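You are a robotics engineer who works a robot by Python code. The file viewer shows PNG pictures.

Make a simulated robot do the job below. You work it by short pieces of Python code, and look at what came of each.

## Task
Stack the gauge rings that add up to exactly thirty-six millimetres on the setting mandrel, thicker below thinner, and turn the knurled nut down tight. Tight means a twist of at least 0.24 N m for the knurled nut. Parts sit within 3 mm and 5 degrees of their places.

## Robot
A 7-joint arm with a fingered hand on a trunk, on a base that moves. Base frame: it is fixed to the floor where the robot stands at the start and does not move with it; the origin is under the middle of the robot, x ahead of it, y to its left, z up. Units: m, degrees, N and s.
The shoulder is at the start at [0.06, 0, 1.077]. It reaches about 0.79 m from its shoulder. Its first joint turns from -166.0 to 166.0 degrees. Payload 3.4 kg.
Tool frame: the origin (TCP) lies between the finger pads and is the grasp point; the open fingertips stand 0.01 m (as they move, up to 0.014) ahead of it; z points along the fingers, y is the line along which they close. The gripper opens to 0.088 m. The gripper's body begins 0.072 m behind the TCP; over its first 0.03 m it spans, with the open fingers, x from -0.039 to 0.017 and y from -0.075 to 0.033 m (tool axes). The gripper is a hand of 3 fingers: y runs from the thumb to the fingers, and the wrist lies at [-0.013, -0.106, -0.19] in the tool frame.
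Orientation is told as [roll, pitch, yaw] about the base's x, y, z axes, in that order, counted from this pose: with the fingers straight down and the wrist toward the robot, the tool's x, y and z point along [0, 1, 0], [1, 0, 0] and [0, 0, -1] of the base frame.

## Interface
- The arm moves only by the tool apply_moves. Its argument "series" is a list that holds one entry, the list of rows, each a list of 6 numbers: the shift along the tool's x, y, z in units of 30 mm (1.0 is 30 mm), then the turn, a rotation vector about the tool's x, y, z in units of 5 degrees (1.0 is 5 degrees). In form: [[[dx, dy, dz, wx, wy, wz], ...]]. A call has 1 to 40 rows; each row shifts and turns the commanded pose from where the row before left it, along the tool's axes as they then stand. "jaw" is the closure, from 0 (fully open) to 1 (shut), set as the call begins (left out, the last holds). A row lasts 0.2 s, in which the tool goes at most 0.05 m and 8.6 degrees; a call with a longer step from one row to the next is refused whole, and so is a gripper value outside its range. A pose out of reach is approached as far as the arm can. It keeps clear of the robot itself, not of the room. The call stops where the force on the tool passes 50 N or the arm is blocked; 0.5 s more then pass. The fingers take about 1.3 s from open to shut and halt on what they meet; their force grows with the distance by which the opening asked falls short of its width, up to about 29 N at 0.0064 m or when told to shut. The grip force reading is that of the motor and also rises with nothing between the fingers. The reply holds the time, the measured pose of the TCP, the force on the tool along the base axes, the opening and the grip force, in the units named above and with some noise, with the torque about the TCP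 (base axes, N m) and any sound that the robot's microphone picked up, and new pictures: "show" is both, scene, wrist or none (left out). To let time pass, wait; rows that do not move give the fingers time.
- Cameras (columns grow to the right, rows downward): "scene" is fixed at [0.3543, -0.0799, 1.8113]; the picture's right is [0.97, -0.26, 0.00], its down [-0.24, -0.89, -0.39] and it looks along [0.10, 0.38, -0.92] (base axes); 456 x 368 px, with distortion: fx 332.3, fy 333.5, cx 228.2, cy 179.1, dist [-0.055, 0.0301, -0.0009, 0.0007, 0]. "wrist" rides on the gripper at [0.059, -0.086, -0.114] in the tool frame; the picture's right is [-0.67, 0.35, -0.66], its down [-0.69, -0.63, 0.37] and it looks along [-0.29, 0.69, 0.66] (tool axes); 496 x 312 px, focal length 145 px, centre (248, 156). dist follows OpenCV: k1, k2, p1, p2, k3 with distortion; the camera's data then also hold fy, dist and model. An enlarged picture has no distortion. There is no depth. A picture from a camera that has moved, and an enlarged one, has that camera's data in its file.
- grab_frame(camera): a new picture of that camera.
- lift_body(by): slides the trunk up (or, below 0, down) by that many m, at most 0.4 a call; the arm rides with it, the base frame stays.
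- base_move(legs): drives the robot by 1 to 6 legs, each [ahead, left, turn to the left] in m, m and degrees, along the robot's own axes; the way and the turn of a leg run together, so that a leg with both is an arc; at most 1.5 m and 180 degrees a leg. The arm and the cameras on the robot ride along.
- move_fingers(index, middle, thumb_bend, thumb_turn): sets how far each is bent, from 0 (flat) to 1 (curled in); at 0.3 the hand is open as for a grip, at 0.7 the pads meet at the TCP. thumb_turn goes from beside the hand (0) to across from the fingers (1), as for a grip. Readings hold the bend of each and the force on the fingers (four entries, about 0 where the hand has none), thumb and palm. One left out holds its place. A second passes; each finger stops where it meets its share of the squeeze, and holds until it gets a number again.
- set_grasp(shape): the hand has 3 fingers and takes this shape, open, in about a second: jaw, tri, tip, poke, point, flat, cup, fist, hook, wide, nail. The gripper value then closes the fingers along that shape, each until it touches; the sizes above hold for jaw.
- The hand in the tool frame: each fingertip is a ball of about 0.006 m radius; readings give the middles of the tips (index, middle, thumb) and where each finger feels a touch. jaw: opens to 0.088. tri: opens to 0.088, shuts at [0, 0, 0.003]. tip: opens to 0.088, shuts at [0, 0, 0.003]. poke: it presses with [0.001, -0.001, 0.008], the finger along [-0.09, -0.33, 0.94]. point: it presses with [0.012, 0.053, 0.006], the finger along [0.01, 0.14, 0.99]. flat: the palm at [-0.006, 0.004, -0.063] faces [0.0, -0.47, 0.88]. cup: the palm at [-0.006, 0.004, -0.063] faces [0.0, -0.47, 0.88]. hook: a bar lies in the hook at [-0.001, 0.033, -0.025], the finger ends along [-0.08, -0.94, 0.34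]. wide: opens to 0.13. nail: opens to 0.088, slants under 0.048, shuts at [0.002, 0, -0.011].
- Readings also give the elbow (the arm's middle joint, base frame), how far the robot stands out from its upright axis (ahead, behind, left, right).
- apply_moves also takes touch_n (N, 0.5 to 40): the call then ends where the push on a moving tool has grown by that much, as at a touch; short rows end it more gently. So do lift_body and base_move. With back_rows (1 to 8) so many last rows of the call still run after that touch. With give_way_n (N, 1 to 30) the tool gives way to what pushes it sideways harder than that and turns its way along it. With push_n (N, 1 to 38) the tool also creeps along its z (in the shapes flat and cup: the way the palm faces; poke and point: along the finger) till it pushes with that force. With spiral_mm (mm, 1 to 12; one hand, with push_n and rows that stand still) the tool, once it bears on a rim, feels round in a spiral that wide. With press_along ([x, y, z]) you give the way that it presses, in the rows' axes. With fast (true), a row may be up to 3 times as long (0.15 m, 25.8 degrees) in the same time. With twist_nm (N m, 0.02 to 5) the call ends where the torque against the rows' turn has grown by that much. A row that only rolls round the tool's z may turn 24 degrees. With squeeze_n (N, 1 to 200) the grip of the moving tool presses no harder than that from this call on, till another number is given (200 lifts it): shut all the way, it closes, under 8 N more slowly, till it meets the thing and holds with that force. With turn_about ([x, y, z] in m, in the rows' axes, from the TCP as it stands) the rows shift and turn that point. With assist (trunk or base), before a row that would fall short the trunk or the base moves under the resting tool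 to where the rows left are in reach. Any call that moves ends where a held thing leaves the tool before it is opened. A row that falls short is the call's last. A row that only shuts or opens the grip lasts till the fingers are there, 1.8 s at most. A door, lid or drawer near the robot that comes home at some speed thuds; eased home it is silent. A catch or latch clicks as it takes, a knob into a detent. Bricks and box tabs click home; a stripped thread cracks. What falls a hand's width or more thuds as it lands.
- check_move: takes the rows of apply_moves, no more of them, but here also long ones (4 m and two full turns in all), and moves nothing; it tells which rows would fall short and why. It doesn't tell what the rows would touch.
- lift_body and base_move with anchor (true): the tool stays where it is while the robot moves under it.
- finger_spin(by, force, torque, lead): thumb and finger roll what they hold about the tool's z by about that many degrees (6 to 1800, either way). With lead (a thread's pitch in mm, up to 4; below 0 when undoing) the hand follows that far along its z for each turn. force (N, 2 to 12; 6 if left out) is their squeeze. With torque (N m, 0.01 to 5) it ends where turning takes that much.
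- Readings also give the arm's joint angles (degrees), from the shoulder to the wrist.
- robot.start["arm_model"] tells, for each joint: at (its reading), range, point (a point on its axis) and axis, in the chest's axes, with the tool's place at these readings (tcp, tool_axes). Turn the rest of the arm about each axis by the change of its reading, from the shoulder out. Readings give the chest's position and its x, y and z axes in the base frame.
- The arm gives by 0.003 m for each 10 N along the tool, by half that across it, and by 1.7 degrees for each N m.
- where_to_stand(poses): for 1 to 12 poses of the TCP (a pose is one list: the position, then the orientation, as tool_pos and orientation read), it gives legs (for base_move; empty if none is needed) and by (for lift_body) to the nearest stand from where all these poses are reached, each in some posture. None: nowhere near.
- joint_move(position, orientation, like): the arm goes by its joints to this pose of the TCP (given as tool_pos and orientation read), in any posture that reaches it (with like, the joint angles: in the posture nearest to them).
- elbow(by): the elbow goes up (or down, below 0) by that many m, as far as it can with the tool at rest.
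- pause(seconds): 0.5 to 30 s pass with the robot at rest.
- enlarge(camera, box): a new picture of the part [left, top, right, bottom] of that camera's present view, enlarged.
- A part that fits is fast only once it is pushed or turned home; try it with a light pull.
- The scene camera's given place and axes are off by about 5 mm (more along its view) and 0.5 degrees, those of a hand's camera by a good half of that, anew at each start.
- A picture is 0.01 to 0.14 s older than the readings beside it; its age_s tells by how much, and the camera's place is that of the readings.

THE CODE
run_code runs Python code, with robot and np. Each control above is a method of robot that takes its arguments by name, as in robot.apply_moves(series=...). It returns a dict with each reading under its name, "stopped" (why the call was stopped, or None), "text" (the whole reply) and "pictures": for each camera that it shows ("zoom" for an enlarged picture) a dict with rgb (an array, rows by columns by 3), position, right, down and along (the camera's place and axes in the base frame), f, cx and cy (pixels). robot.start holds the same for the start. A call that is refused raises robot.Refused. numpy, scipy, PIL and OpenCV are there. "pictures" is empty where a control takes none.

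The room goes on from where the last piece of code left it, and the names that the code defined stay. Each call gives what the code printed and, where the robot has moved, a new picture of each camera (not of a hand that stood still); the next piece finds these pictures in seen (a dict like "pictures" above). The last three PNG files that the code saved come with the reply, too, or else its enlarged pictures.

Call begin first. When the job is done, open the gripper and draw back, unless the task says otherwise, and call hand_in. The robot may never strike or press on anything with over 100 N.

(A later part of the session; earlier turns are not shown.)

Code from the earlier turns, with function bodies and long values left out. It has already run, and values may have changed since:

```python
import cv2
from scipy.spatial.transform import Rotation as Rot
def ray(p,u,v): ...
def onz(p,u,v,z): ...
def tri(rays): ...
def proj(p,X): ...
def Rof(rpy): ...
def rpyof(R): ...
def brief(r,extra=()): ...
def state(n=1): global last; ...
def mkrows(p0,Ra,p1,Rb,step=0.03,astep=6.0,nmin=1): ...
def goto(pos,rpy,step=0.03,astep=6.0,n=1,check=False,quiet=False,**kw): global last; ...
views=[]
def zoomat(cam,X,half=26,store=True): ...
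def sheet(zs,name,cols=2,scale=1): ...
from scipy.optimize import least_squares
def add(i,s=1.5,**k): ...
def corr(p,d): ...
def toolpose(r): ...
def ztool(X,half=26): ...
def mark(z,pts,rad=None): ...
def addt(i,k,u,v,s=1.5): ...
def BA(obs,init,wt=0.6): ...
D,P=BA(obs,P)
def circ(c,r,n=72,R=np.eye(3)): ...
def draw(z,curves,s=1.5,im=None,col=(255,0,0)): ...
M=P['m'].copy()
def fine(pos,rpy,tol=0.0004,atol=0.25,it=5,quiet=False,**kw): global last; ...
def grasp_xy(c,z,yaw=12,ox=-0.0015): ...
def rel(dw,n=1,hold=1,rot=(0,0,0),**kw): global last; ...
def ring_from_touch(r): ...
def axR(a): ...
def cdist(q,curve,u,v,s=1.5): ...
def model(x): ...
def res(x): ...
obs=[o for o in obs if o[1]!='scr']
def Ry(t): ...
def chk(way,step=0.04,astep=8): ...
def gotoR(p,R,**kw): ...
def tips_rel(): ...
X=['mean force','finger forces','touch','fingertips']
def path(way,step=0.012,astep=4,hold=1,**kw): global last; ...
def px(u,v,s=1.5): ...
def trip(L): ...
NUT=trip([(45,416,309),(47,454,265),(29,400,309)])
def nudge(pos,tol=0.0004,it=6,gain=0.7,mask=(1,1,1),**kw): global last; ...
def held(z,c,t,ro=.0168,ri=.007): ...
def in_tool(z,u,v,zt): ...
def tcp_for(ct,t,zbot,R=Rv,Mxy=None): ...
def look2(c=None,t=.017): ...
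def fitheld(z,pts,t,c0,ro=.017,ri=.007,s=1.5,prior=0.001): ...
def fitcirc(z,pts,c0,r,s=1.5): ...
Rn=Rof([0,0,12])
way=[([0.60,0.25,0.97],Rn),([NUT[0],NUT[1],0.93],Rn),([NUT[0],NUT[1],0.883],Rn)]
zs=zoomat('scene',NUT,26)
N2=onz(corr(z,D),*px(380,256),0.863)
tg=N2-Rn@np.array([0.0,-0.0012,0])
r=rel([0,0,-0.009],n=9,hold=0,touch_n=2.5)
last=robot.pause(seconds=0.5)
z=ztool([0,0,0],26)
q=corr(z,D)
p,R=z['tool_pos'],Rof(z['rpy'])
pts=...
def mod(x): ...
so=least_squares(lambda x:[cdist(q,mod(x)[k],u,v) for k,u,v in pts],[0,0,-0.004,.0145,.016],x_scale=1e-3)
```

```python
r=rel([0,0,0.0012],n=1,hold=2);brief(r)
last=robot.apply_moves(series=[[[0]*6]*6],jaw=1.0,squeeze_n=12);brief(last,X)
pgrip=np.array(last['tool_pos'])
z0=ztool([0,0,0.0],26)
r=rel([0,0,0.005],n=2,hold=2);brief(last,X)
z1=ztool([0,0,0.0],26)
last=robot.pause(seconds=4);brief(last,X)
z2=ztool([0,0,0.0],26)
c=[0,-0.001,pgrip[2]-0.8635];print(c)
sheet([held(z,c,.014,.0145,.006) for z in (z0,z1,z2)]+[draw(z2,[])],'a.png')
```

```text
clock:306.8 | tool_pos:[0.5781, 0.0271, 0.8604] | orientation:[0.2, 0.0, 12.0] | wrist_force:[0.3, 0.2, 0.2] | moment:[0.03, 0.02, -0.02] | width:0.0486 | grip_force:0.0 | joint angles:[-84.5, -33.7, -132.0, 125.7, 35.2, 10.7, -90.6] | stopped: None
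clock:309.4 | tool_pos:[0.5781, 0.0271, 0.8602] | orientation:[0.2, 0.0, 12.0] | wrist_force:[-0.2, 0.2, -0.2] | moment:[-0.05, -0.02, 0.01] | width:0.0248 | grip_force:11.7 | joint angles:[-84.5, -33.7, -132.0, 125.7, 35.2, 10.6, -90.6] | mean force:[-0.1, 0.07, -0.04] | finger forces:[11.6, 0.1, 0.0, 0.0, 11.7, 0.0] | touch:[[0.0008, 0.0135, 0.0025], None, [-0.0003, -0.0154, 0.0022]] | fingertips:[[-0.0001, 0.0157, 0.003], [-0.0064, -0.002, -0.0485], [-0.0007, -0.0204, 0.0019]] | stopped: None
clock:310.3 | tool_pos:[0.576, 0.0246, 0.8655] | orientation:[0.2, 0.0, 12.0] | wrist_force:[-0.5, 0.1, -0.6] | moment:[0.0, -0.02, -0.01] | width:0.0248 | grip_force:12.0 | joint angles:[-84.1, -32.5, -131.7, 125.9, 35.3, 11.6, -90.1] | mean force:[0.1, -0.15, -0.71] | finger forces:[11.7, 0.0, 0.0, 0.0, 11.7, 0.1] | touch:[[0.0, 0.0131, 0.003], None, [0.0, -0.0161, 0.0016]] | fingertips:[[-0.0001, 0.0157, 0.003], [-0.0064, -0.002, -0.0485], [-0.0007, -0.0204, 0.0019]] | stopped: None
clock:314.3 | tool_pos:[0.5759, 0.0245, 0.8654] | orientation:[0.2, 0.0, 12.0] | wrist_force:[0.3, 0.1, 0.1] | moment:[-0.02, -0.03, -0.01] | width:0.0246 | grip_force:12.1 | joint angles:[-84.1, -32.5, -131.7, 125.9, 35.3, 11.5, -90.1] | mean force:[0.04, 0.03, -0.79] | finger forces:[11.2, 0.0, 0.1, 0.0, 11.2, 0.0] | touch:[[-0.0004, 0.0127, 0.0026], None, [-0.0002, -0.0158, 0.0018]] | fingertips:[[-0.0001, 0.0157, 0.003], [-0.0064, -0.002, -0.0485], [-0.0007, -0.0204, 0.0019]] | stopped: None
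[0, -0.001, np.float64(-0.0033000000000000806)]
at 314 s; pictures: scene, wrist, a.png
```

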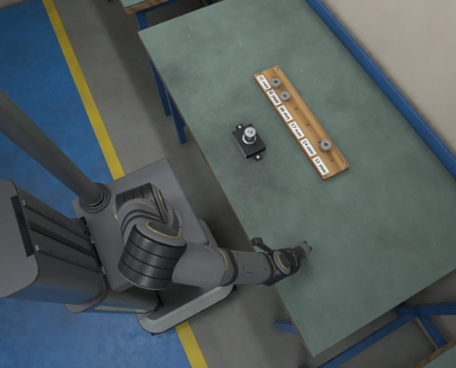

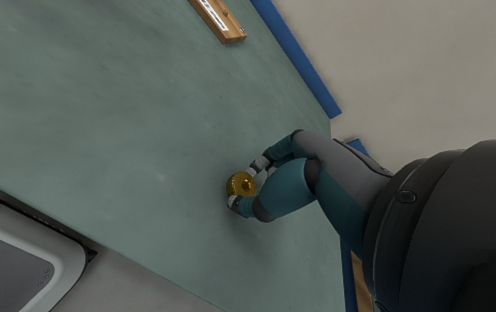

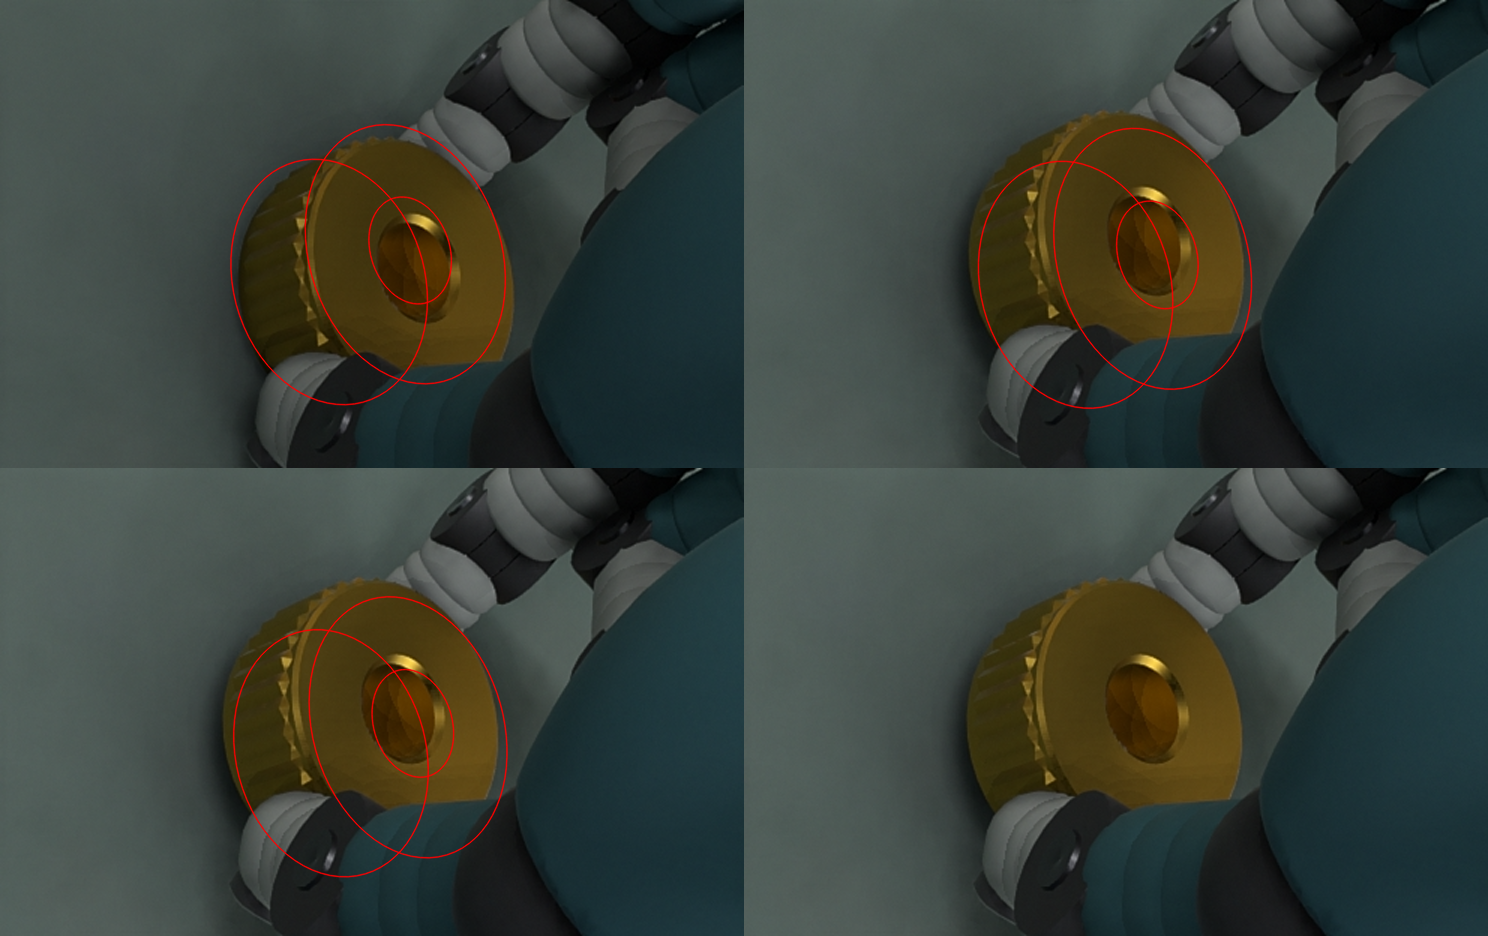

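```python
for v in views[-45:]:
    if v['cam']!='wrist': continue
    R=Rof(v['rpy']);print(v['id'],v['tool_pos'],(R.T@(v['position']-v['tool_pos'])*1000).round(1),(R.T@v['along']).round(4),(R.T@v['right']).round(4),round(v['f'],1),v['cx'],v['cy'])
```

```text
46 [0.5678 0.0195 0.9192] [  58.2  -85.7 -115.2] [-0.2853  0.6952  0.6598] [-0.6695  0.348  -0.6563] 866.7 639.4 556.4
47 [0.5642 0.0423 0.9213] [  59.4  -84.4 -113.7] [-0.2855  0.6921  0.6629] [-0.6712  0.3492 -0.6537] 870.2 452.0 12.0
48 [0.662  0.1464 0.8856] [  59.1  -86.  -115.4] [-0.2856  0.6932  0.6616] [-0.6708  0.3484 -0.6548] 870.2 362.0 -30.0
49 [0.6587 0.1486 0.8652] [  58.4  -85.3 -115.7] [-0.2852  0.6937  0.6615] [-0.6714  0.348  -0.6544] 866.7 280.9 -5.3
50 [0.6583 0.1479 0.8629] [  58.5  -86.5 -116. ] [-0.285   0.6944  0.6607] [-0.6699  0.3487 -0.6555] 866.7 286.8 -5.3
51 [0.6581 0.1473 0.8677] [  58.6  -86.2 -116.2] [-0.2846  0.6937  0.6616] [-0.6701  0.3495 -0.6548] 866.7 286.8 -5.3
52 [0.6581 0.1472 0.8677] [  58.7  -86.2 -116.2] [-0.2846  0.6938  0.6615] [-0.6702  0.3493 -0.6548] 866.7 286.8 -5.3
53 [0.5628 0.4073 0.9466] [  57.7  -84.9 -114.5] [-0.2837  0.695   0.6607] [-0.6703  0.3488 -0.6549] 628.5 313.0 26.0
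55 [0.5638 0.4071 0.9295] [  59.1  -86.4 -114.3] [-0.2843  0.6942  0.6613] [-0.6715  0.3481 -0.6541] 685.1 302.3 19.0
57 [0.5633 0.4066 0.8955] [  59.2  -84.5 -114.1] [-0.2831  0.6937  0.6624] [-0.6708  0.3505 -0.6536] 685.1 302.3 9.6
59 [0.5634 0.404  0.9642] [  59.1  -85.5 -115. ] [-0.2855  0.6931  0.6619] [-0.6715  0.3482 -0.6542] 749.3 449.5 -40.3
61 [0.7735 0.3714 0.8944] [  57.3  -86.  -115. ] [-0.2871  0.6937  0.6605] [-0.6687  0.3486 -0.6568] 866.7 346.6 -23.3
63 [0.775  0.3711 0.8738] [  58.8  -85.8 -114.6] [-0.2854  0.6954  0.6595] [-0.6691  0.3481 -0.6565] 866.7 280.9 -5.3
64 [0.7755 0.3712 0.8779] [  58.9  -86.6 -115.5] [-0.284   0.6954  0.6601] [-0.6695  0.3491 -0.6557] 866.7 280.9 -5.3
65 [0.7755 0.3712 0.8779] [  58.9  -86.5 -115.6] [-0.2841  0.6954  0.6602] [-0.6697  0.3488 -0.6556] 870.2 284.0 -6.0
66 [0.5621 0.4094 0.944 ] [  57.   -85.3 -115.2] [-0.2857  0.6948  0.66  ] [-0.6687  0.3488 -0.6566] 754.1 323.4 5.2
68 [0.5607 0.4097 0.9084] [  56.6  -85.4 -115.5] [-0.2853  0.6947  0.6602] [-0.6693  0.3486 -0.6561] 685.1 316.5 19.0
70 [0.5602 0.409  0.9646] [  57.7  -87.  -114.5] [-0.2854  0.6946  0.6604] [-0.6698  0.3483 -0.6558] 749.3 418.5 -35.2
71 [0.7965 0.2716 0.884 ] [  57.5  -86.4 -116.3] [-0.2848  0.6928  0.6625] [-0.671   0.3494 -0.654 ] 866.7 340.6 -17.3
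73 [0.7923 0.2729 0.8601] [  58.2  -85.1 -115.4] [-0.2831  0.6953  0.6606] [-0.67    0.3495 -0.6551] 866.7 245.0 12.6
74 [0.7922 0.2743 0.8586] [  58.2  -86.7 -116.3] [-0.2867  0.6952  0.6591] [-0.6696  0.3466 -0.6569] 866.7 245.0 18.6
75 [0.793  0.2737 0.8601] [  59.   -86.9 -114.7] [-0.2844  0.6963  0.659 ] [-0.6704  0.3468 -0.656 ] 866.7 233.1 12.6
76 [0.7926 0.2739 0.8632] [  58.3  -85.7 -114.7] [-0.2849  0.6942  0.6611] [-0.6704  0.3487 -0.655 ] 866.7 239.0 12.6
77 [0.7926 0.2738 0.8632] [  58.4  -85.6 -114.7] [-0.2852  0.6943  0.6608] [-0.6702  0.3483 -0.6553] 866.7 239.0 12.6
78 [0.5618 0.4062 0.932 ] [  59.   -83.7 -113.5] [-0.2861  0.6945  0.6601] [-0.6716  0.3461 -0.6551] 685.6 285.8 18.9
80 [0.5641 0.4073 0.9067] [  58.5  -86.3 -114.8] [-0.2858  0.6928  0.6621] [-0.6725  0.3472 -0.6536] 685.1 307.0 19.0
82 [0.5626 0.4085 0.9066] [  57.8  -85.4 -114.1] [-0.2845  0.6944  0.661 ] [-0.6718  0.3476 -0.6542] 685.1 274.0 28.5
83 [0.5615 0.4073 0.9527] [  58.8  -85.4 -114.7] [-0.2848  0.6923  0.6631] [-0.6719  0.3492 -0.6532] 754.1 401.4 -31.2
85 [0.5751 0.0254 0.8823] [  59.1  -85.4 -113.7] [-0.2849  0.6952  0.66  ] [-0.669   0.3488 -0.6563] 866.7 334.7 -29.3
87 [0.5764 0.0258 0.8589] [  57.7  -84.8 -115.9] [-0.2858  0.6935  0.6613] [-0.6707  0.3482 -0.6549] 866.7 292.8 -5.3
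88 [0.5781 0.0271 0.8602] [  56.6  -85.4 -114.7] [-0.2857  0.6923  0.6626] [-0.6703  0.3497 -0.6545] 870.2 290.0 0.0
89 [0.576  0.0246 0.8655] [  60.   -83.8 -114.4] [-0.2854  0.6934  0.6617] [-0.6705  0.3488 -0.6547] 866.7 280.9 -17.3
90 [0.5759 0.0245 0.8654] [  60.   -83.7 -114.4] [-0.2854  0.6934  0.6617] [-0.6704  0.3489 -0.6548] 866.7 280.9 -17.3
at 314 s; pictures: none, as the robot has not moved
```

```python
W=[v for v in views if v['cam']=='wrist']
tcam=np.mean([Rof(v['rpy']).T@(v['position']-v['tool_pos']) for v in W],0)
Ccam=Rot.from_matrix([Rof(v['rpy']).T@np.array([v['right'],v['down'],v['along']]).T for v in W]).mean().as_matrix()
print(tcam)
def fixpose(v):
    C=Rot.from_matrix(np.array([v['right'],v['down'],v['along']]).T).as_matrix();R=C@Ccam.T
    v['read_pos']=v.get('read_pos',v['tool_pos']);v['tool_pos']=v['position']-R@tcam;v['rpy']=rpyof(R)
for v in W: fixpose(v)
_zoomat=zoomat
def zoomat(cam,X,half=26,store=True):
    z=_zoomat(cam,X,half,store)
    if cam=='wrist': fixpose(z)
    return z
tobs=[];addt(16,0,409,136);addt(16,1,463,186);addt(17,0,428,155);addt(18,0,478,127);addt(18,2,378,363)
D,P=BA(obs,P)
ct=in_tool(z2,404,241,-0.0035);print(ct,in_tool(z0,419,268,-0.0035))
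```

```text
[ 0.05834601 -0.08540286 -0.11502273]
d [-2.46 -1.23  2.64] [ 0.28  0.08 -0.31] sd [0.47 0.42 0.52]
res [-0.8 -0.3 -0.5 -1.  -0.4 -0.4 -1.6  0.1 -2.6  0.1 -0.8 -1.5 -0.7 -1.
  1.5  2.3  1.1  1.8  1.1  1.2  1.1  0.1  1.5 -0.2  0.6  0.3  1.4  1.9
  0.4  1.3  0.4  2.1 -0.1 -1.   0.4 -1.8 -0.2  0.6  0.1 -0.3 -0.8  0.7
 -1.8  2.3  1.1 -1.5  2.  -0.7 -1.7  0.3 -1.3 -1.1  3.  -0.1  0.4  0.7
  0.7  0.4 -3.8 -0.5 -3.1  0.1  2.5 -1.4  2.  -1.  -0.7 -1.2  0.7 -0.1
 -0.9 -2.4  0.9  0.4 -0.9  2.4]
b1 [0.5479 0.4688 0.8609]
b2 [0.5731 0.3484 0.861 ]
m [0.5607 0.4085 0.927 ]
r11 [0.7743 0.3703 0.8767]
r17 [0.7451 0.4539 0.8811]
r26 [0.7844 0.3189 0.8916]
r8 [0.7948 0.2723 0.8719]
r8b [0.7937 0.272  0.8741]
[-0.00067051 -0.00095422 -0.0035    ] [-0.00083833 -0.00082089 -0.0035    ]
at 314 s; pictures: none, as the robot has not moved
```

```python
M2=np.array([0.5612,0.4083,0.927])
Rm=Rof([0,0,-10])
tg=tcp_for(ct,.0145,M2[2]+0.007,Rm,M2);print(tg)
way=[([0.58,0.04,0.870],Rn),([0.585,0.28,0.872],Rm),([0.575,0.31,tg[2]+0.005],Rm),(tg+[0,0,0.005],Rm),(tg,Rm)]
print(chk(way))
r=path(way,step=0.012,hold=2);brief(r,X)
if not r['stopped']:
    z=ztool([0,0,0.012],30);zs=zoomat('scene',M,26)
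    im=held(z,ct,.014,.0145,.006);im=draw(z,[circ(M2,.004),circ(M2-[0,0,.046],.022),circ(M2-[0,0,.010],.017)],im=im,col=(0,255,0))
    sheet([im,cv2.resize(zs['rgb'],None,fx=1.25,fy=1.25),draw(z,[])],'a.png');print(z['tool_pos'],z['rpy'])
```

```text
[0.56225615 0.40879463 0.945     ]
every row is in reach
fingertips at the last pose, as now bent (base frame): [[0.579, 0.408, 0.941], [0.561, 0.404, 0.993], [0.544, 0.414, 0.942]]
clock:323.5 | tool_pos:[0.5635, 0.4108, 0.9461] | orientation:[-0.4, 0.0, -9.9] | wrist_force:[-0.6, -0.3, -1.4] | moment:[0.02, -0.02, 0.01] | width:0.0246 | grip_force:11.8 | joint angles:[-145.3, -27.5, -106.4, 124.3, 100.4, -56.4, -71.3] | mean force:[0.09, -0.1, -1.21] | finger forces:[10.7, 0.0, 0.0, 0.0, 10.7, 0.1] | touch:[[-0.0004, 0.0133, 0.0026], None, [-0.0001, -0.016, 0.0027]] | fingertips:[[-0.0001, 0.0157, 0.003], [-0.0064, -0.002, -0.0485], [-0.0007, -0.0204, 0.0019]] | stopped: None
[0.56397494 0.41119061 0.94599172] [-0.483393   -0.1460712  -9.85747036]
at 324 s; pictures: scene, wrist, a.png
```

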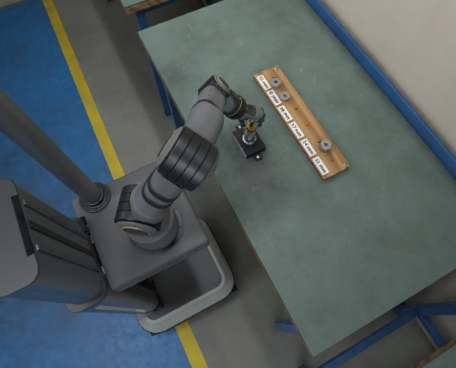

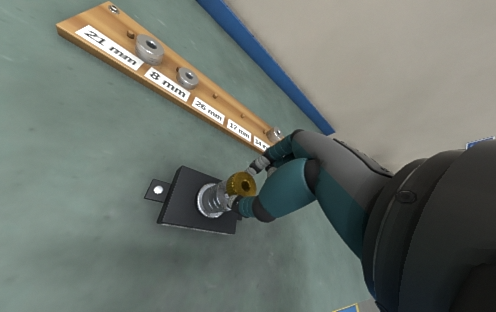

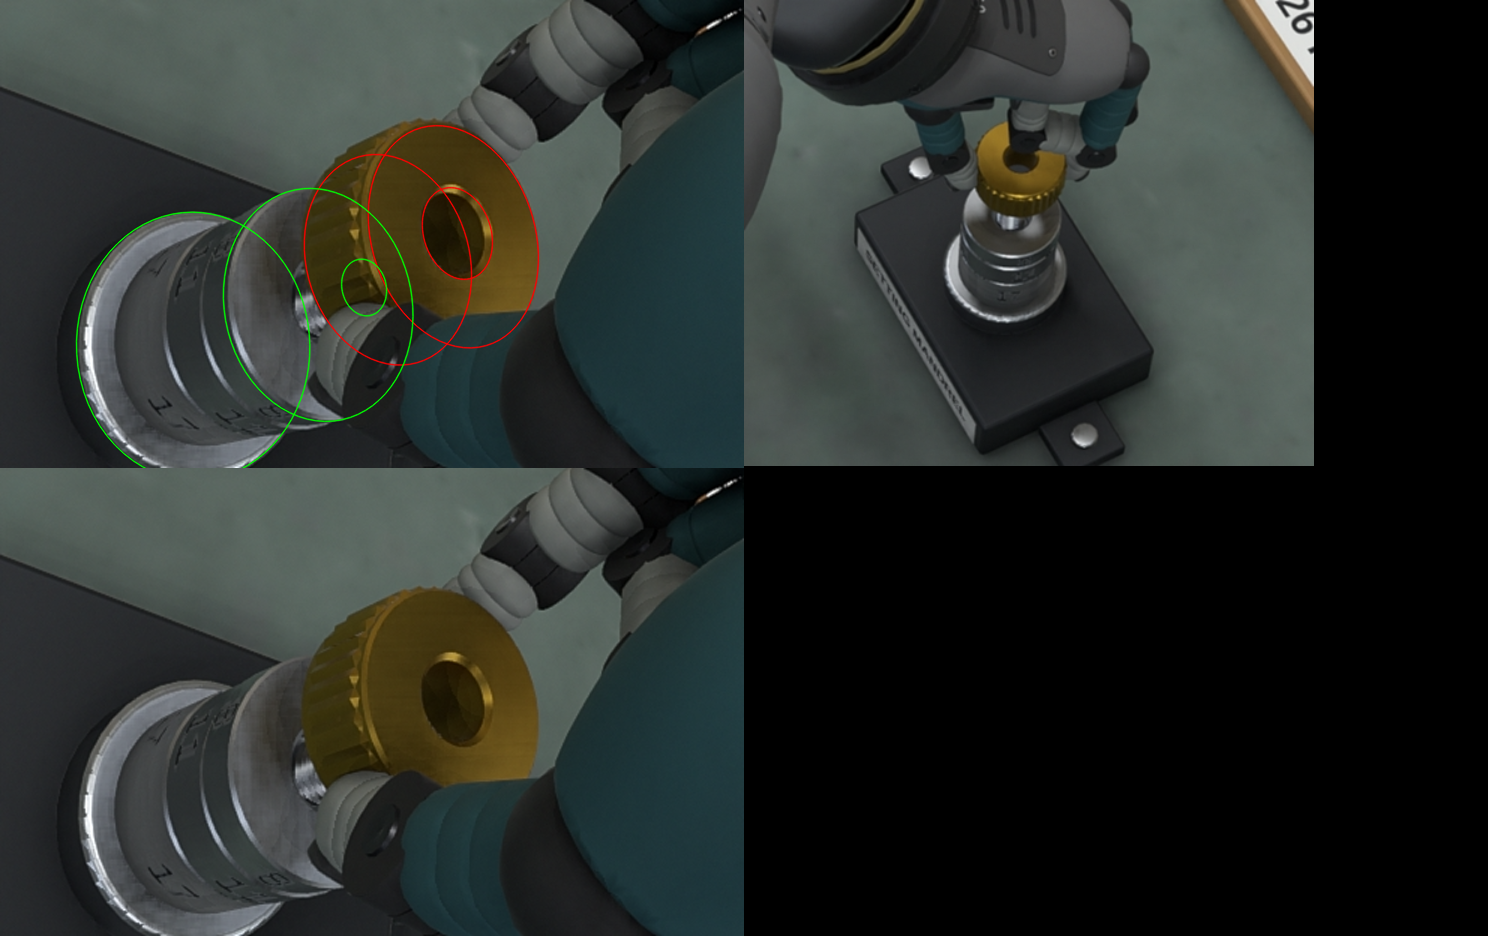

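```python
d=fitcirc(z,[(79,345),(195,213),(110,258),(115,437),(90,400)],M2-[0,0,.046],.022)
p,R=z['tool_pos'],Rof(z['rpy']);bc=p+R@(ct+[0,0,.0145]);print(bc)
e=d-bc;e[2]=-0.003;print(e)
rot=np.degrees(Rot.from_matrix(Rm@R.T).as_rotvec())
r=rel(e,n=2,hold=3,rot=rot);brief(r,X)
z=ztool([0,0,0.018],33);zs=zoomat('scene',M,26)
im=held(z,ct,.014,.0145,.006);im=draw(z,[circ(d+[0,0,.046],.004),circ(d,.022),circ(d+[0,0,.036],.017)],im=im,col=(0,255,0))
sheet([im,cv2.resize(zs['rgb'],None,fx=1.25,fy=1.25),draw(z,[])],'a.png')
p,R=z['tool_pos'],Rof(z['rpy']);bc=p+R@(ct+[0,0,.0145]);print(bc,z['rpy'])
```

```text
circle [0.5615 0.4076] [ 1.1 -0.4 -0.7 -1.4  0.6]
[0.56293175 0.41059715 0.93499537]
[-0.00145357 -0.00300831 -0.003     ]
clock:324.6 | tool_pos:[0.563, 0.4087, 0.9424] | orientation:[0.2, 0.3, -10.4] | wrist_force:[-0.2, 0.0, 0.2] | moment:[0.0, -0.01, -0.03] | width:0.0245 | grip_force:12.1 | joint angles:[-144.4, -27.3, -106.2, 125.1, 100.4, -55.6, -70.6] | mean force:[-0.12, -0.09, -0.7] | finger forces:[10.8, 0.0, 0.0, 0.0, 10.8, 0.0] | touch:[[-0.0002, 0.0127, 0.0036], None, [0.0001, -0.0166, 0.0018]] | fingertips:[[-0.0001, 0.0157, 0.003], [-0.0064, -0.002, -0.0485], [-0.0007, -0.0204, 0.0019]] | stopped: None
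[0.56208252 0.40878504 0.9309738 ] [  0.09500917   0.20802873 -10.40937059]
at 325 s; pictures: scene, wrist, a.png
```

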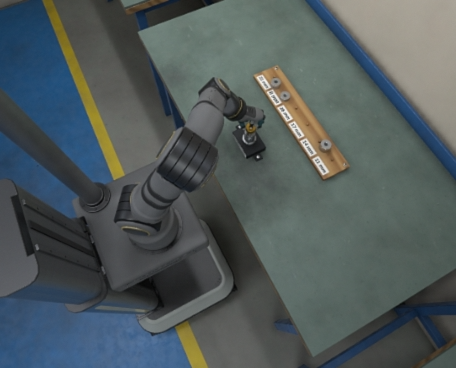

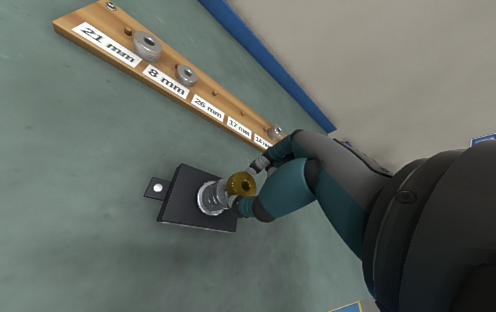

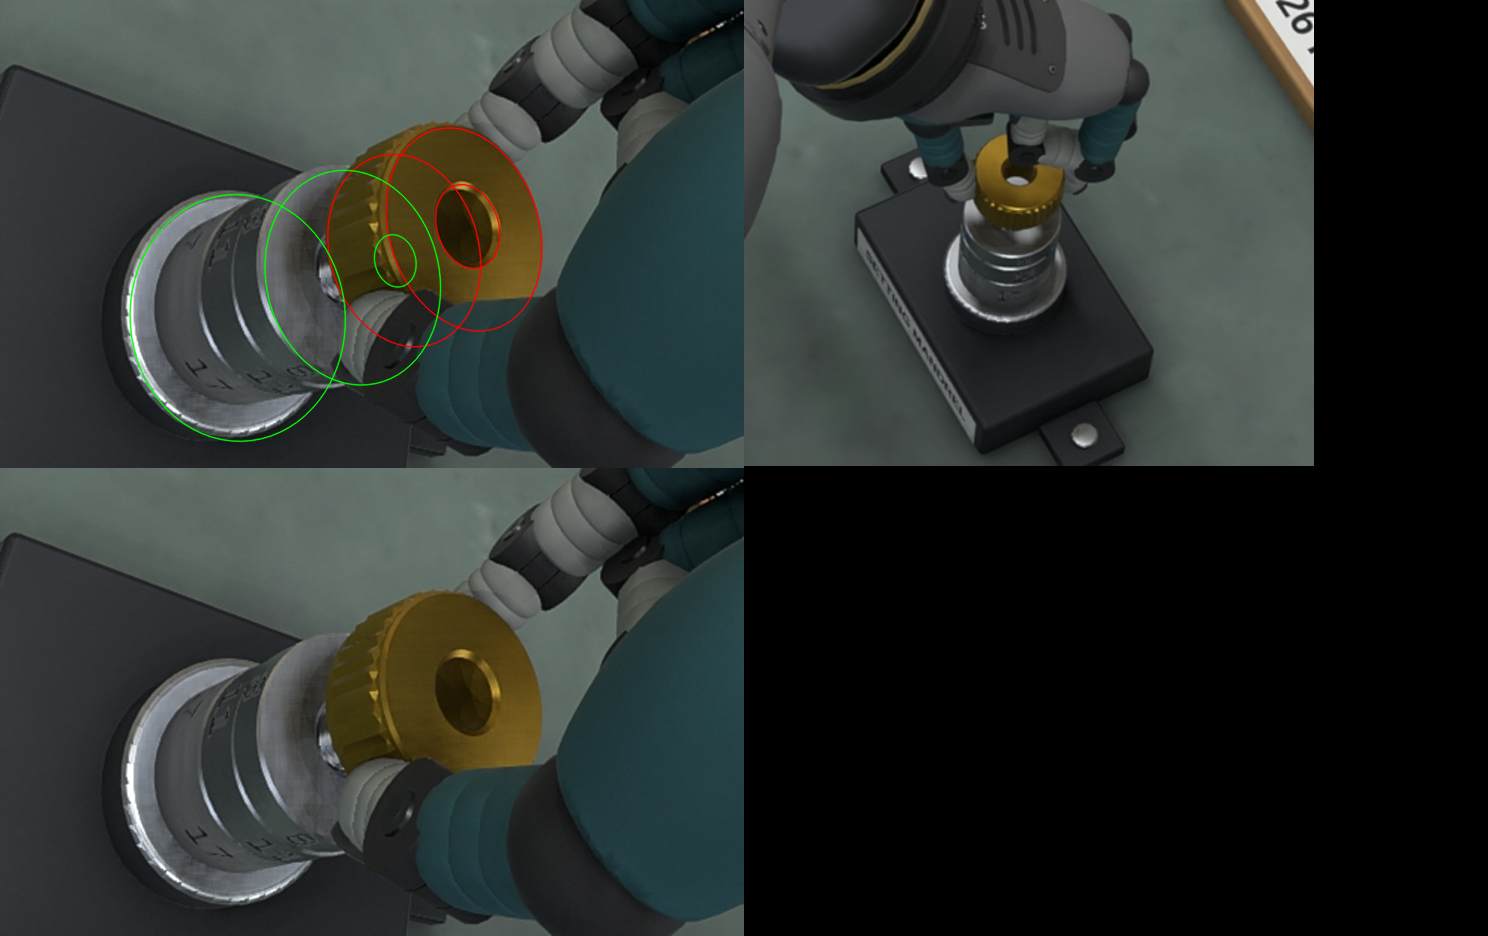

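```python
d=fitcirc(z,[(122,312),(230,190),(150,235),(235,437),(150,395)],M2-[0,0,.046],.022)
e=d-bc;e[2]=0;print(e)
r=rel(e*0.8,n=1,hold=2);brief(r)
r=rel([0,0,-0.010],n=10,hold=0,touch_n=2.5);brief(r,X)
last=robot.pause(seconds=0.7);brief(last,X);print(last['text'])
z=ztool([0,0,0.018],33);zs=zoomat('scene',M,26)
im=held(z,ct,.014,.0145,.006)
sheet([im,cv2.resize(zs['rgb'],None,fx=1.25,fy=1.25),draw(z,[])],'a.png')
p,R=z['tool_pos'],Rof(z['rpy']);bc=p+R@(ct+[0,0,.0145]);print(bc,z['rpy'])
```

```text
circle [0.5615 0.4088] [ 0.8  0.6 -1.5 -0.6  0.4]
[-5.93282925e-04  6.48220024e-05  0.00000000e+00]
clock:325.3 | tool_pos:[0.5631, 0.4088, 0.9425] | orientation:[0.2, 0.3, -10.4] | wrist_force:[0.1, 0.1, 0.5] | moment:[-0.01, 0.01, 0.01] | width:0.0245 | grip_force:11.6 | joint angles:[-144.4, -27.3, -106.2, 125.1, 100.4, -55.6, -70.6] | stopped: None
clock:327.8 | tool_pos:[0.5629, 0.4085, 0.9351] | orientation:[0.2, 0.3, -10.3] | wrist_force:[-2.6, 0.1, 0.6] | moment:[-0.03, -0.03, 0.02] | width:0.0246 | grip_force:12.2 | joint angles:[-145.8, -28.4, -107.7, 125.4, 98.6, -55.7, -69.0] | mean force:None | finger forces:[10.5, 0.1, 0.0, 0.1, 11.7, 0.1] | touch:[[0.0001, 0.0129, 0.0027], None, [-0.0006, -0.0169, 0.002]] | fingertips:[[-0.0001, 0.0157, 0.003], [-0.0064, -0.002, -0.0485], [0.0, -0.0204, 0.0018]] | stopped: stopped in row 10: the force on the tool changed by as much as was asked; the commanded pose now lies on the row's line, as far along as the tool got
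clock:328.5 | tool_pos:[0.5629, 0.4085, 0.9351] | orientation:[0.2, 0.3, -10.3] | wrist_force:[-1.3, -1.2, -1.1] | moment:[0.0, -0.05, 0.02] | width:0.0246 | grip_force:12.1 | joint angles:[-145.8, -28.4, -107.7, 125.4, 98.6, -55.7, -69.0] | mean force:[-1.38, -0.52, -0.51] | finger forces:[10.5, 0.1, 0.1, 0.0, 11.6, 0.0] | touch:[[0.0004, 0.0126, 0.0023], None, [0.0, -0.0166, 0.002]] | fingertips:[[-0.0001, 0.0157, 0.003], [-0.0064, -0.002, -0.0485], [0.0, -0.0204, 0.0018]] | stopped: None
clock: 328.5
tool_pos: [0.5629, 0.4085, 0.9351]
orientation: [0.2, 0.3, -10.3]
wrist_force: [-1.3, -1.2, -1.1]
mean force: [-1.38, -0.52, -0.51]
moment: [0.0, -0.05, 0.02]
width: 0.0246
grip_force: 12.1
shape: tip
bend: [0.61, 1.0, 0.57, 1.0]
finger forces: [10.5, 0.1, 0.1, 0.0, 11.6, 0.0]
fingertips: [[-0.0001, 0.0157, 0.003], [-0.0064, -0.002, -0.0485], [0.0, -0.0204, 0.0018]]
touch: [[0.0004, 0.0126, 0.0023], -, [0.0, -0.0166, 0.002]]
joint angles: [-145.8, -28.4, -107.7, 125.4, 98.6, -55.7, -69.0]
elbow: [0.3597, 0.1731, 1.2985]
trunk travel left (down, up): [-0.549, 0.041]
robot x, y, heading: [0.164, 0.1793, 12.0]
stands out: [0.475, 0.25, 0.269, 0.281]
chest position: [0.1641, 0.1812, 1.0755]
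chest axes: [[0.9769, 0.2135, 0.0005], [-0.2135, 0.9769, -0.0007], [-0.0006, 0.0005, 1.0]]
[0.56085266 0.40824735 0.92466496] [  0.02847365   0.3291155  -10.36297672]
at 329 s; pictures: scene, wrist, a.png
```

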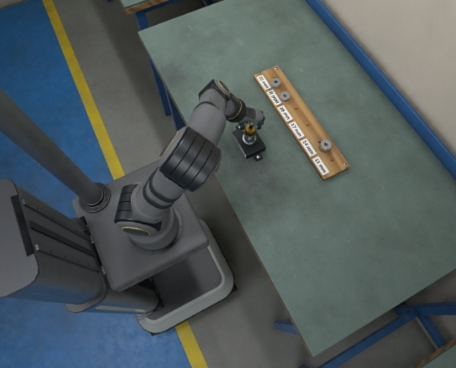

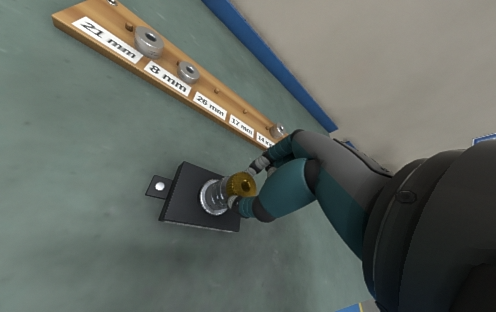

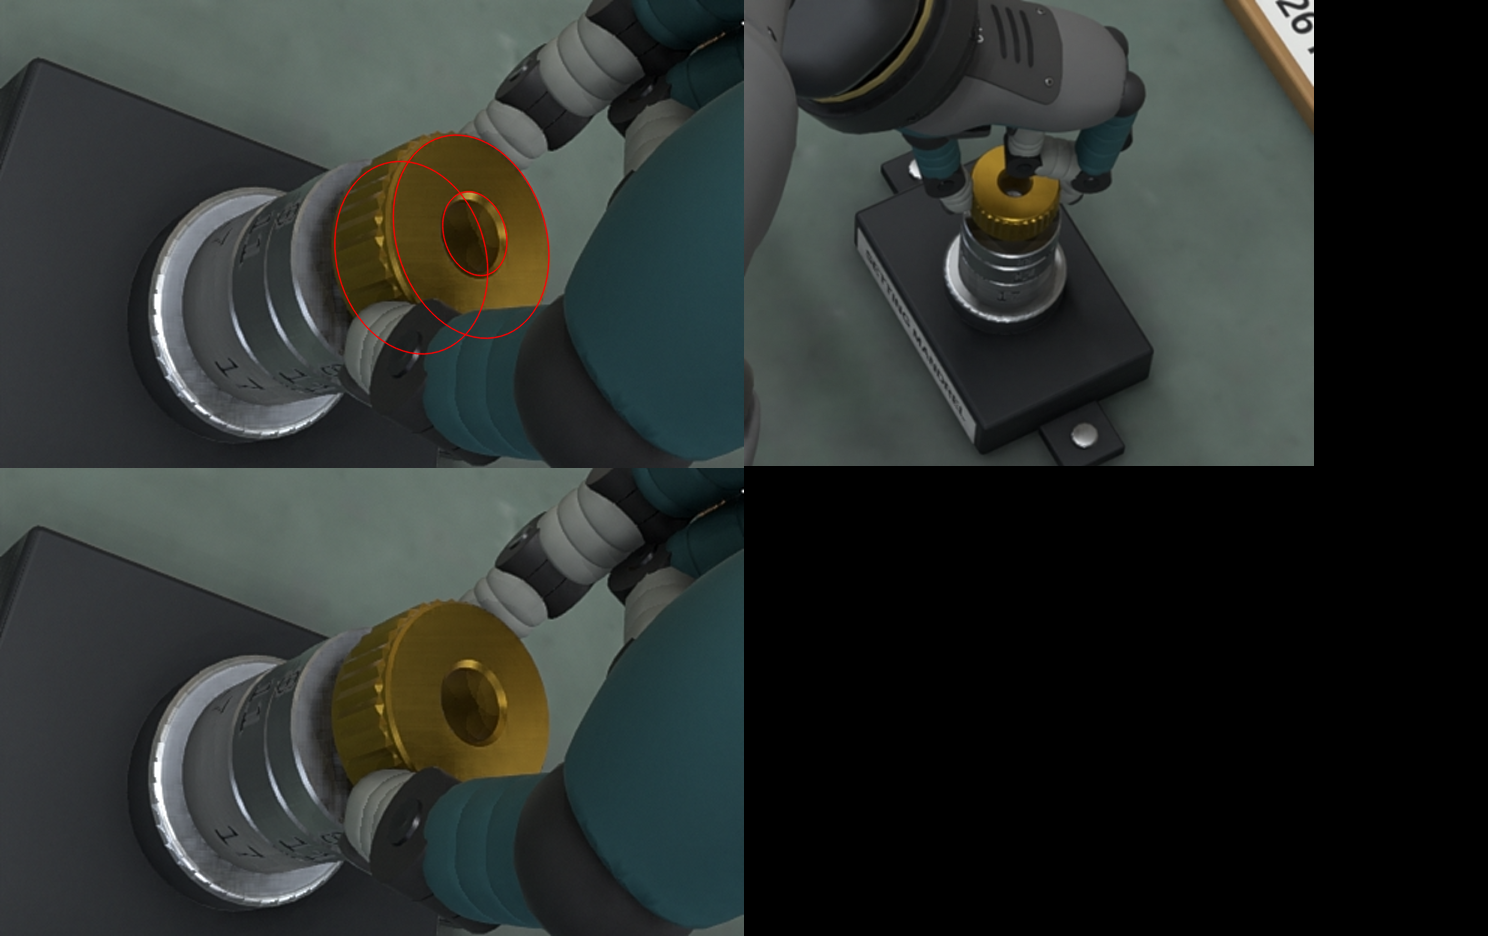

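```python
r=rel([-0.0005,-0.0002,0],n=1,hold=3);brief(r,X)
last=robot.apply_moves(series=[[[0]*6]*8],push_n=3);brief(last,X);print(last['text'][-300:])
z=ztool([0,0,0.018],33);zs=zoomat('scene',M,26)
im=held(z,ct,.014,.0145,.006)
sheet([im,cv2.resize(zs['rgb'],None,fx=1.25,fy=1.25)],'a.png')
p,R=z['tool_pos'],Rof(z['rpy']);bc=p+R@(ct+[0,0,.0145]);print(bc,z['rpy'])
```

```text
clock:329.4 | tool_pos:[0.5626, 0.4082, 0.9349] | orientation:[0.2, 0.3, -10.3] | wrist_force:[1.2, 0.9, 0.0] | moment:[0.01, -0.01, 0.0] | width:0.0246 | grip_force:12.3 | joint angles:[-145.6, -28.3, -107.6, 125.6, 98.6, -55.6, -68.9] | mean force:[1.1, 0.56, 0.39] | finger forces:[11.7, 0.0, 0.0, 0.1, 10.6, 0.0] | touch:[[0.001, 0.0126, 0.0033], None, [-0.0011, -0.0161, 0.0018]] | fingertips:[[-0.0001, 0.0157, 0.003], [-0.0064, -0.002, -0.0485], [-0.0001, -0.0197, 0.0015]] | stopped: None
clock:331.2 | tool_pos:[0.5621, 0.4082, 0.9353] | orientation:[0.2, 0.3, -10.3] | wrist_force:[3.1, -0.3, 2.4] | moment:[0.0, -0.04, -0.01] | width:0.0244 | grip_force:12.3 | joint angles:[-145.7, -28.4, -107.6, 125.6, 98.4, -55.6, -68.8] | mean force:[1.87, 0.84, 2.18] | finger forces:[12.3, 0.0, 0.0, 0.0, 10.4, 0.0] | touch:[[-0.0003, 0.0131, 0.0025], None, [0.0001, -0.0163, 0.0021]] | fingertips:[[-0.0001, 0.0157, 0.003], [-0.0064, -0.002, -0.0485], [-0.0001, -0.0197, 0.0015]] | stopped: None
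rn about the tool's z of: [70.0, -70.0]
trunk travel left (down, up): [-0.549, 0.041]
robot x, y, heading: [0.164, 0.1793, 12.0]
stands out: [0.475, 0.25, 0.269, 0.281]
chest position: [0.1643, 0.1813, 1.0755]
chest axes: [[0.9769, 0.2135, 0.0002], [-0.2135, 0.9769, -0.0007], [-0.0003, 0.0006, 1.0]]
[0.56165561 0.40840875 0.924358  ] [  0.18397581   0.36158032 -10.27393378]
at 331 s; pictures: scene, wrist, a.png
```

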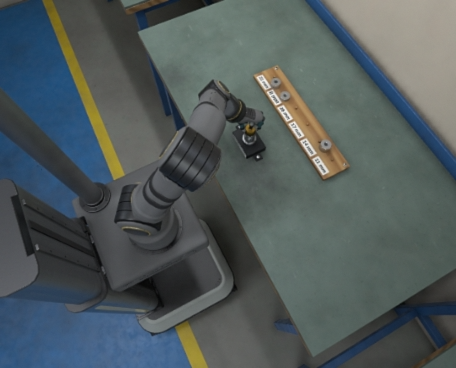

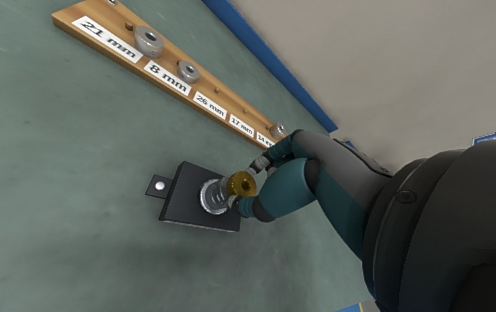

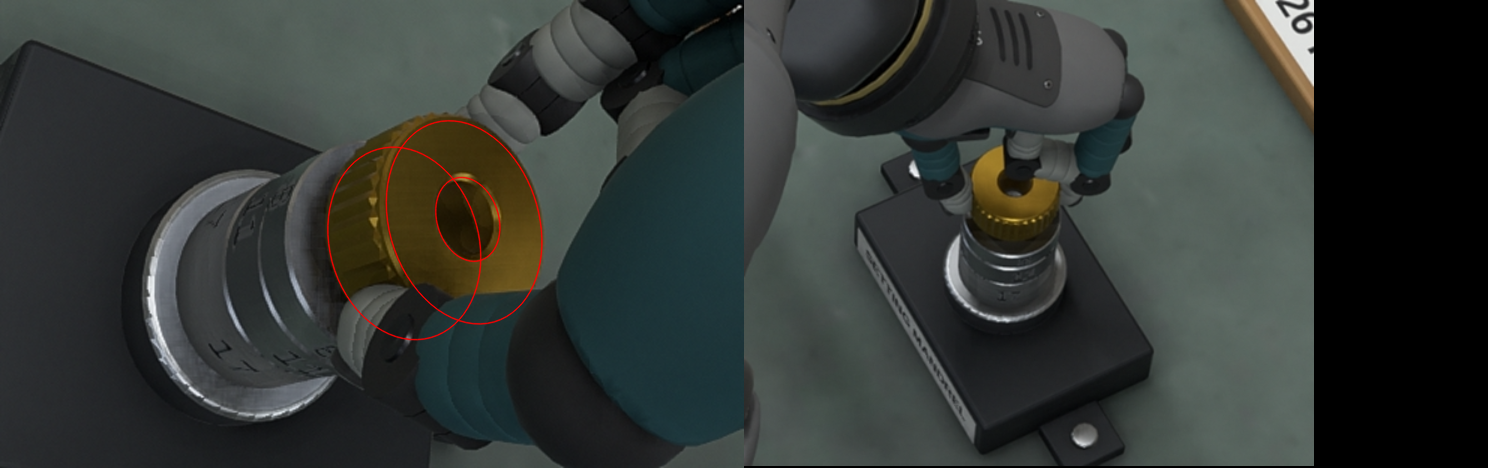

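```python
r=rel([0.0003,0.00015,0],n=1,hold=3);brief(r,X)
last=robot.apply_moves(series=[[[0,0,0,0,0,0.8]]*12+[[0]*6]*3],push_n=3,twist_nm=0.15,turn_about=[-0.0004,-0.001,0.0]);brief(last,X);print(last['text'][-200:])
z=ztool([0,0,0.018],33);zs=zoomat('scene',M,26)
im=held(z,ct,.014,.0145,.006)
sheet([im,cv2.resize(zs['rgb'],None,fx=1.25,fy=1.25)],'a.png')
p,R=z['tool_pos'],Rof(z['rpy']);bc=p+R@(ct+[0,0,.0145]);print(bc,z['rpy'])
```

```text
clock:332.1 | tool_pos:[0.5624, 0.4084, 0.9355] | orientation:[0.2, 0.3, -10.3] | wrist_force:[-0.2, -0.9, 1.5] | moment:[0.01, -0.02, 0.06] | width:0.0244 | grip_force:12.1 | joint angles:[-145.8, -28.5, -107.7, 125.4, 98.5, -55.7, -68.9] | mean force:[-0.25, -0.22, 1.87] | finger forces:[11.2, 0.0, 0.1, 0.0, 11.6, 0.0] | touch:[[0.0, 0.0133, 0.0039], None, [-0.0001, -0.0176, 0.0024]] | fingertips:[[-0.0001, 0.0157, 0.003], [-0.0064, -0.002, -0.0485], [-0.0001, -0.0197, 0.0015]] | stopped: None
clock:335.3 | tool_pos:[0.562, 0.4077, 0.9353] | orientation:[0.2, 0.3, -58.3] | wrist_force:[-1.7, -0.5, 1.9] | moment:[0.0, 0.02, 0.06] | width:0.023 | grip_force:11.9 | joint angles:[-165.0, -44.6, -115.6, 104.3, 110.3, -90.7, -36.6] | mean force:[-2.3, -0.63, 3.16] | finger forces:[10.7, 0.0, 0.0, 0.0, 11.2, 0.1] | touch:[[-0.0001, 0.0132, 0.0036], None, [-0.0001, -0.0159, 0.0017]] | fingertips:[[-0.0001, 0.0157, 0.003], [-0.0064, -0.002, -0.0485], [-0.0001, -0.0197, 0.0015]] | stopped: None
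ading: [0.164, 0.1793, 12.0]
stands out: [0.476, 0.25, 0.288, 0.281]
chest position: [0.1639, 0.1812, 1.0755]
chest axes: [[0.9769, 0.2136, 0.0006], [-0.2136, 0.9769, -0.0007], [-0.0007, 0.0005, 1.0]]
[0.56104828 0.40924737 0.92357387] [ 1.52174772e-02  2.63975979e-01 -5.82653197e+01]
at 335 s; pictures: scene, wrist, a.png
```

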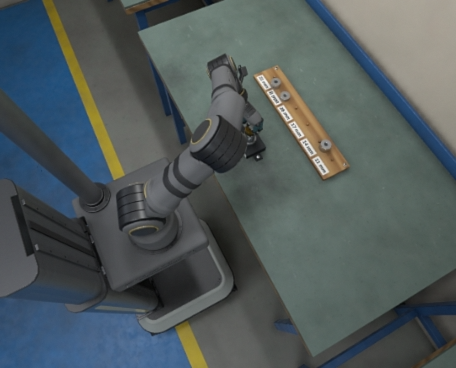

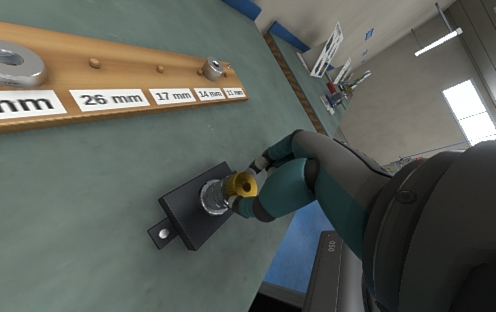

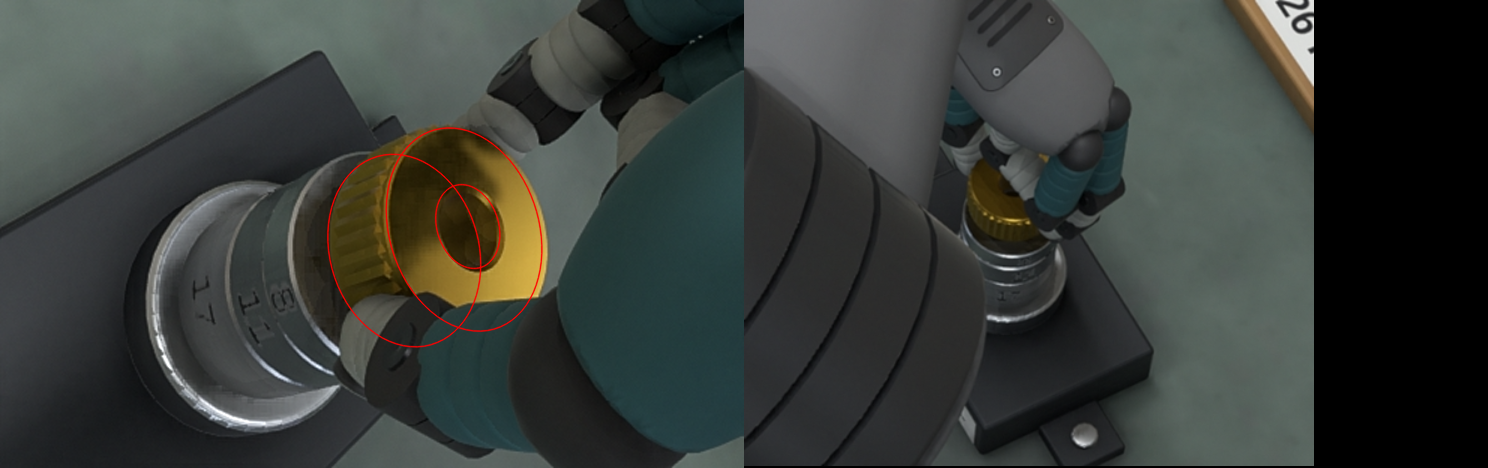

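```python
last=robot.apply_moves(series=[[[0]*6]*3],jaw=0.48);brief(last,X)
last=robot.apply_moves(series=[[[0,0,0,0,0,-1.0]]*12+[[0]*6]*3],turn_about=[-0.0004,-0.001,0.0],touch_n=5);brief(last,X);print(last['text'][-450:])
z=ztool([0,0,0.018],33);zs=zoomat('scene',M,26)
im=held(z,ct,.014,.0145,.006)
sheet([im,cv2.resize(zs['rgb'],None,fx=1.25,fy=1.25),draw(z,[])],'a.png')
print(z['tool_pos'],z['rpy'])
```

```text
clock:337.1 | tool_pos:[0.5622, 0.4082, 0.9332] | orientation:[0.2, 0.4, -58.3] | wrist_force:[-0.5, -1.0, -0.2] | moment:[0.0, -0.04, 0.02] | width:0.0457 | grip_force:0.0 | joint angles:[-163.8, -46.4, -113.8, 104.5, 108.6, -92.0, -35.9] | mean force:[-0.5, -0.05, 0.99] | finger forces:[0.0, 0.0, 0.0, 0.0, 0.0, 0.0] | touch:None | fingertips:[[0.0, 0.0286, 0.0045], [-0.0079, -0.0033, -0.0397], [0.0002, -0.03, 0.0022]] | stopped: None
clock:340.3 | tool_pos:[0.5624, 0.4092, 0.9333] | orientation:[0.4, 0.2, 1.7] | wrist_force:[-0.1, 0.4, -0.8] | moment:[0.0, 0.0, 0.0] | width:0.0457 | grip_force:0.1 | joint angles:[-133.9, -40.1, -96.3, 128.9, 86.9, -57.6, -77.3] | mean force:[-0.48, -0.24, 0.4] | finger forces:[0.0, 0.0, 0.0, 0.0, 0.1, 0.1] | touch:None | fingertips:[[0.0, 0.0286, 0.0045], [-0.0079, -0.0033, -0.0397], [0.0002, -0.03, 0.0022]] | stopped: None
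33, -0.0397], [0.0002, -0.03, 0.0022]]
joint angles: [-133.9, -40.1, -96.3, 128.9, 86.9, -57.6, -77.3]
elbow: [0.3839, 0.1283, 1.271]
joints allow a turn about the tool's z of: [80.0, -60.0]
trunk travel left (down, up): [-0.549, 0.041]
robot x, y, heading: [0.164, 0.1793, 12.0]
stands out: [0.483, 0.25, 0.269, 0.281]
chest position: [0.1652, 0.1801, 1.074]
chest axes: [[0.9769, 0.2135, 0.0003], [-0.2135, 0.9769, -0.0005], [-0.0004, 0.0005, 1.0]]
[0.56274982 0.40801705 0.93512559] [0.29957222 0.16683942 1.70782233]
at 340 s; pictures: scene, wrist, a.png
```

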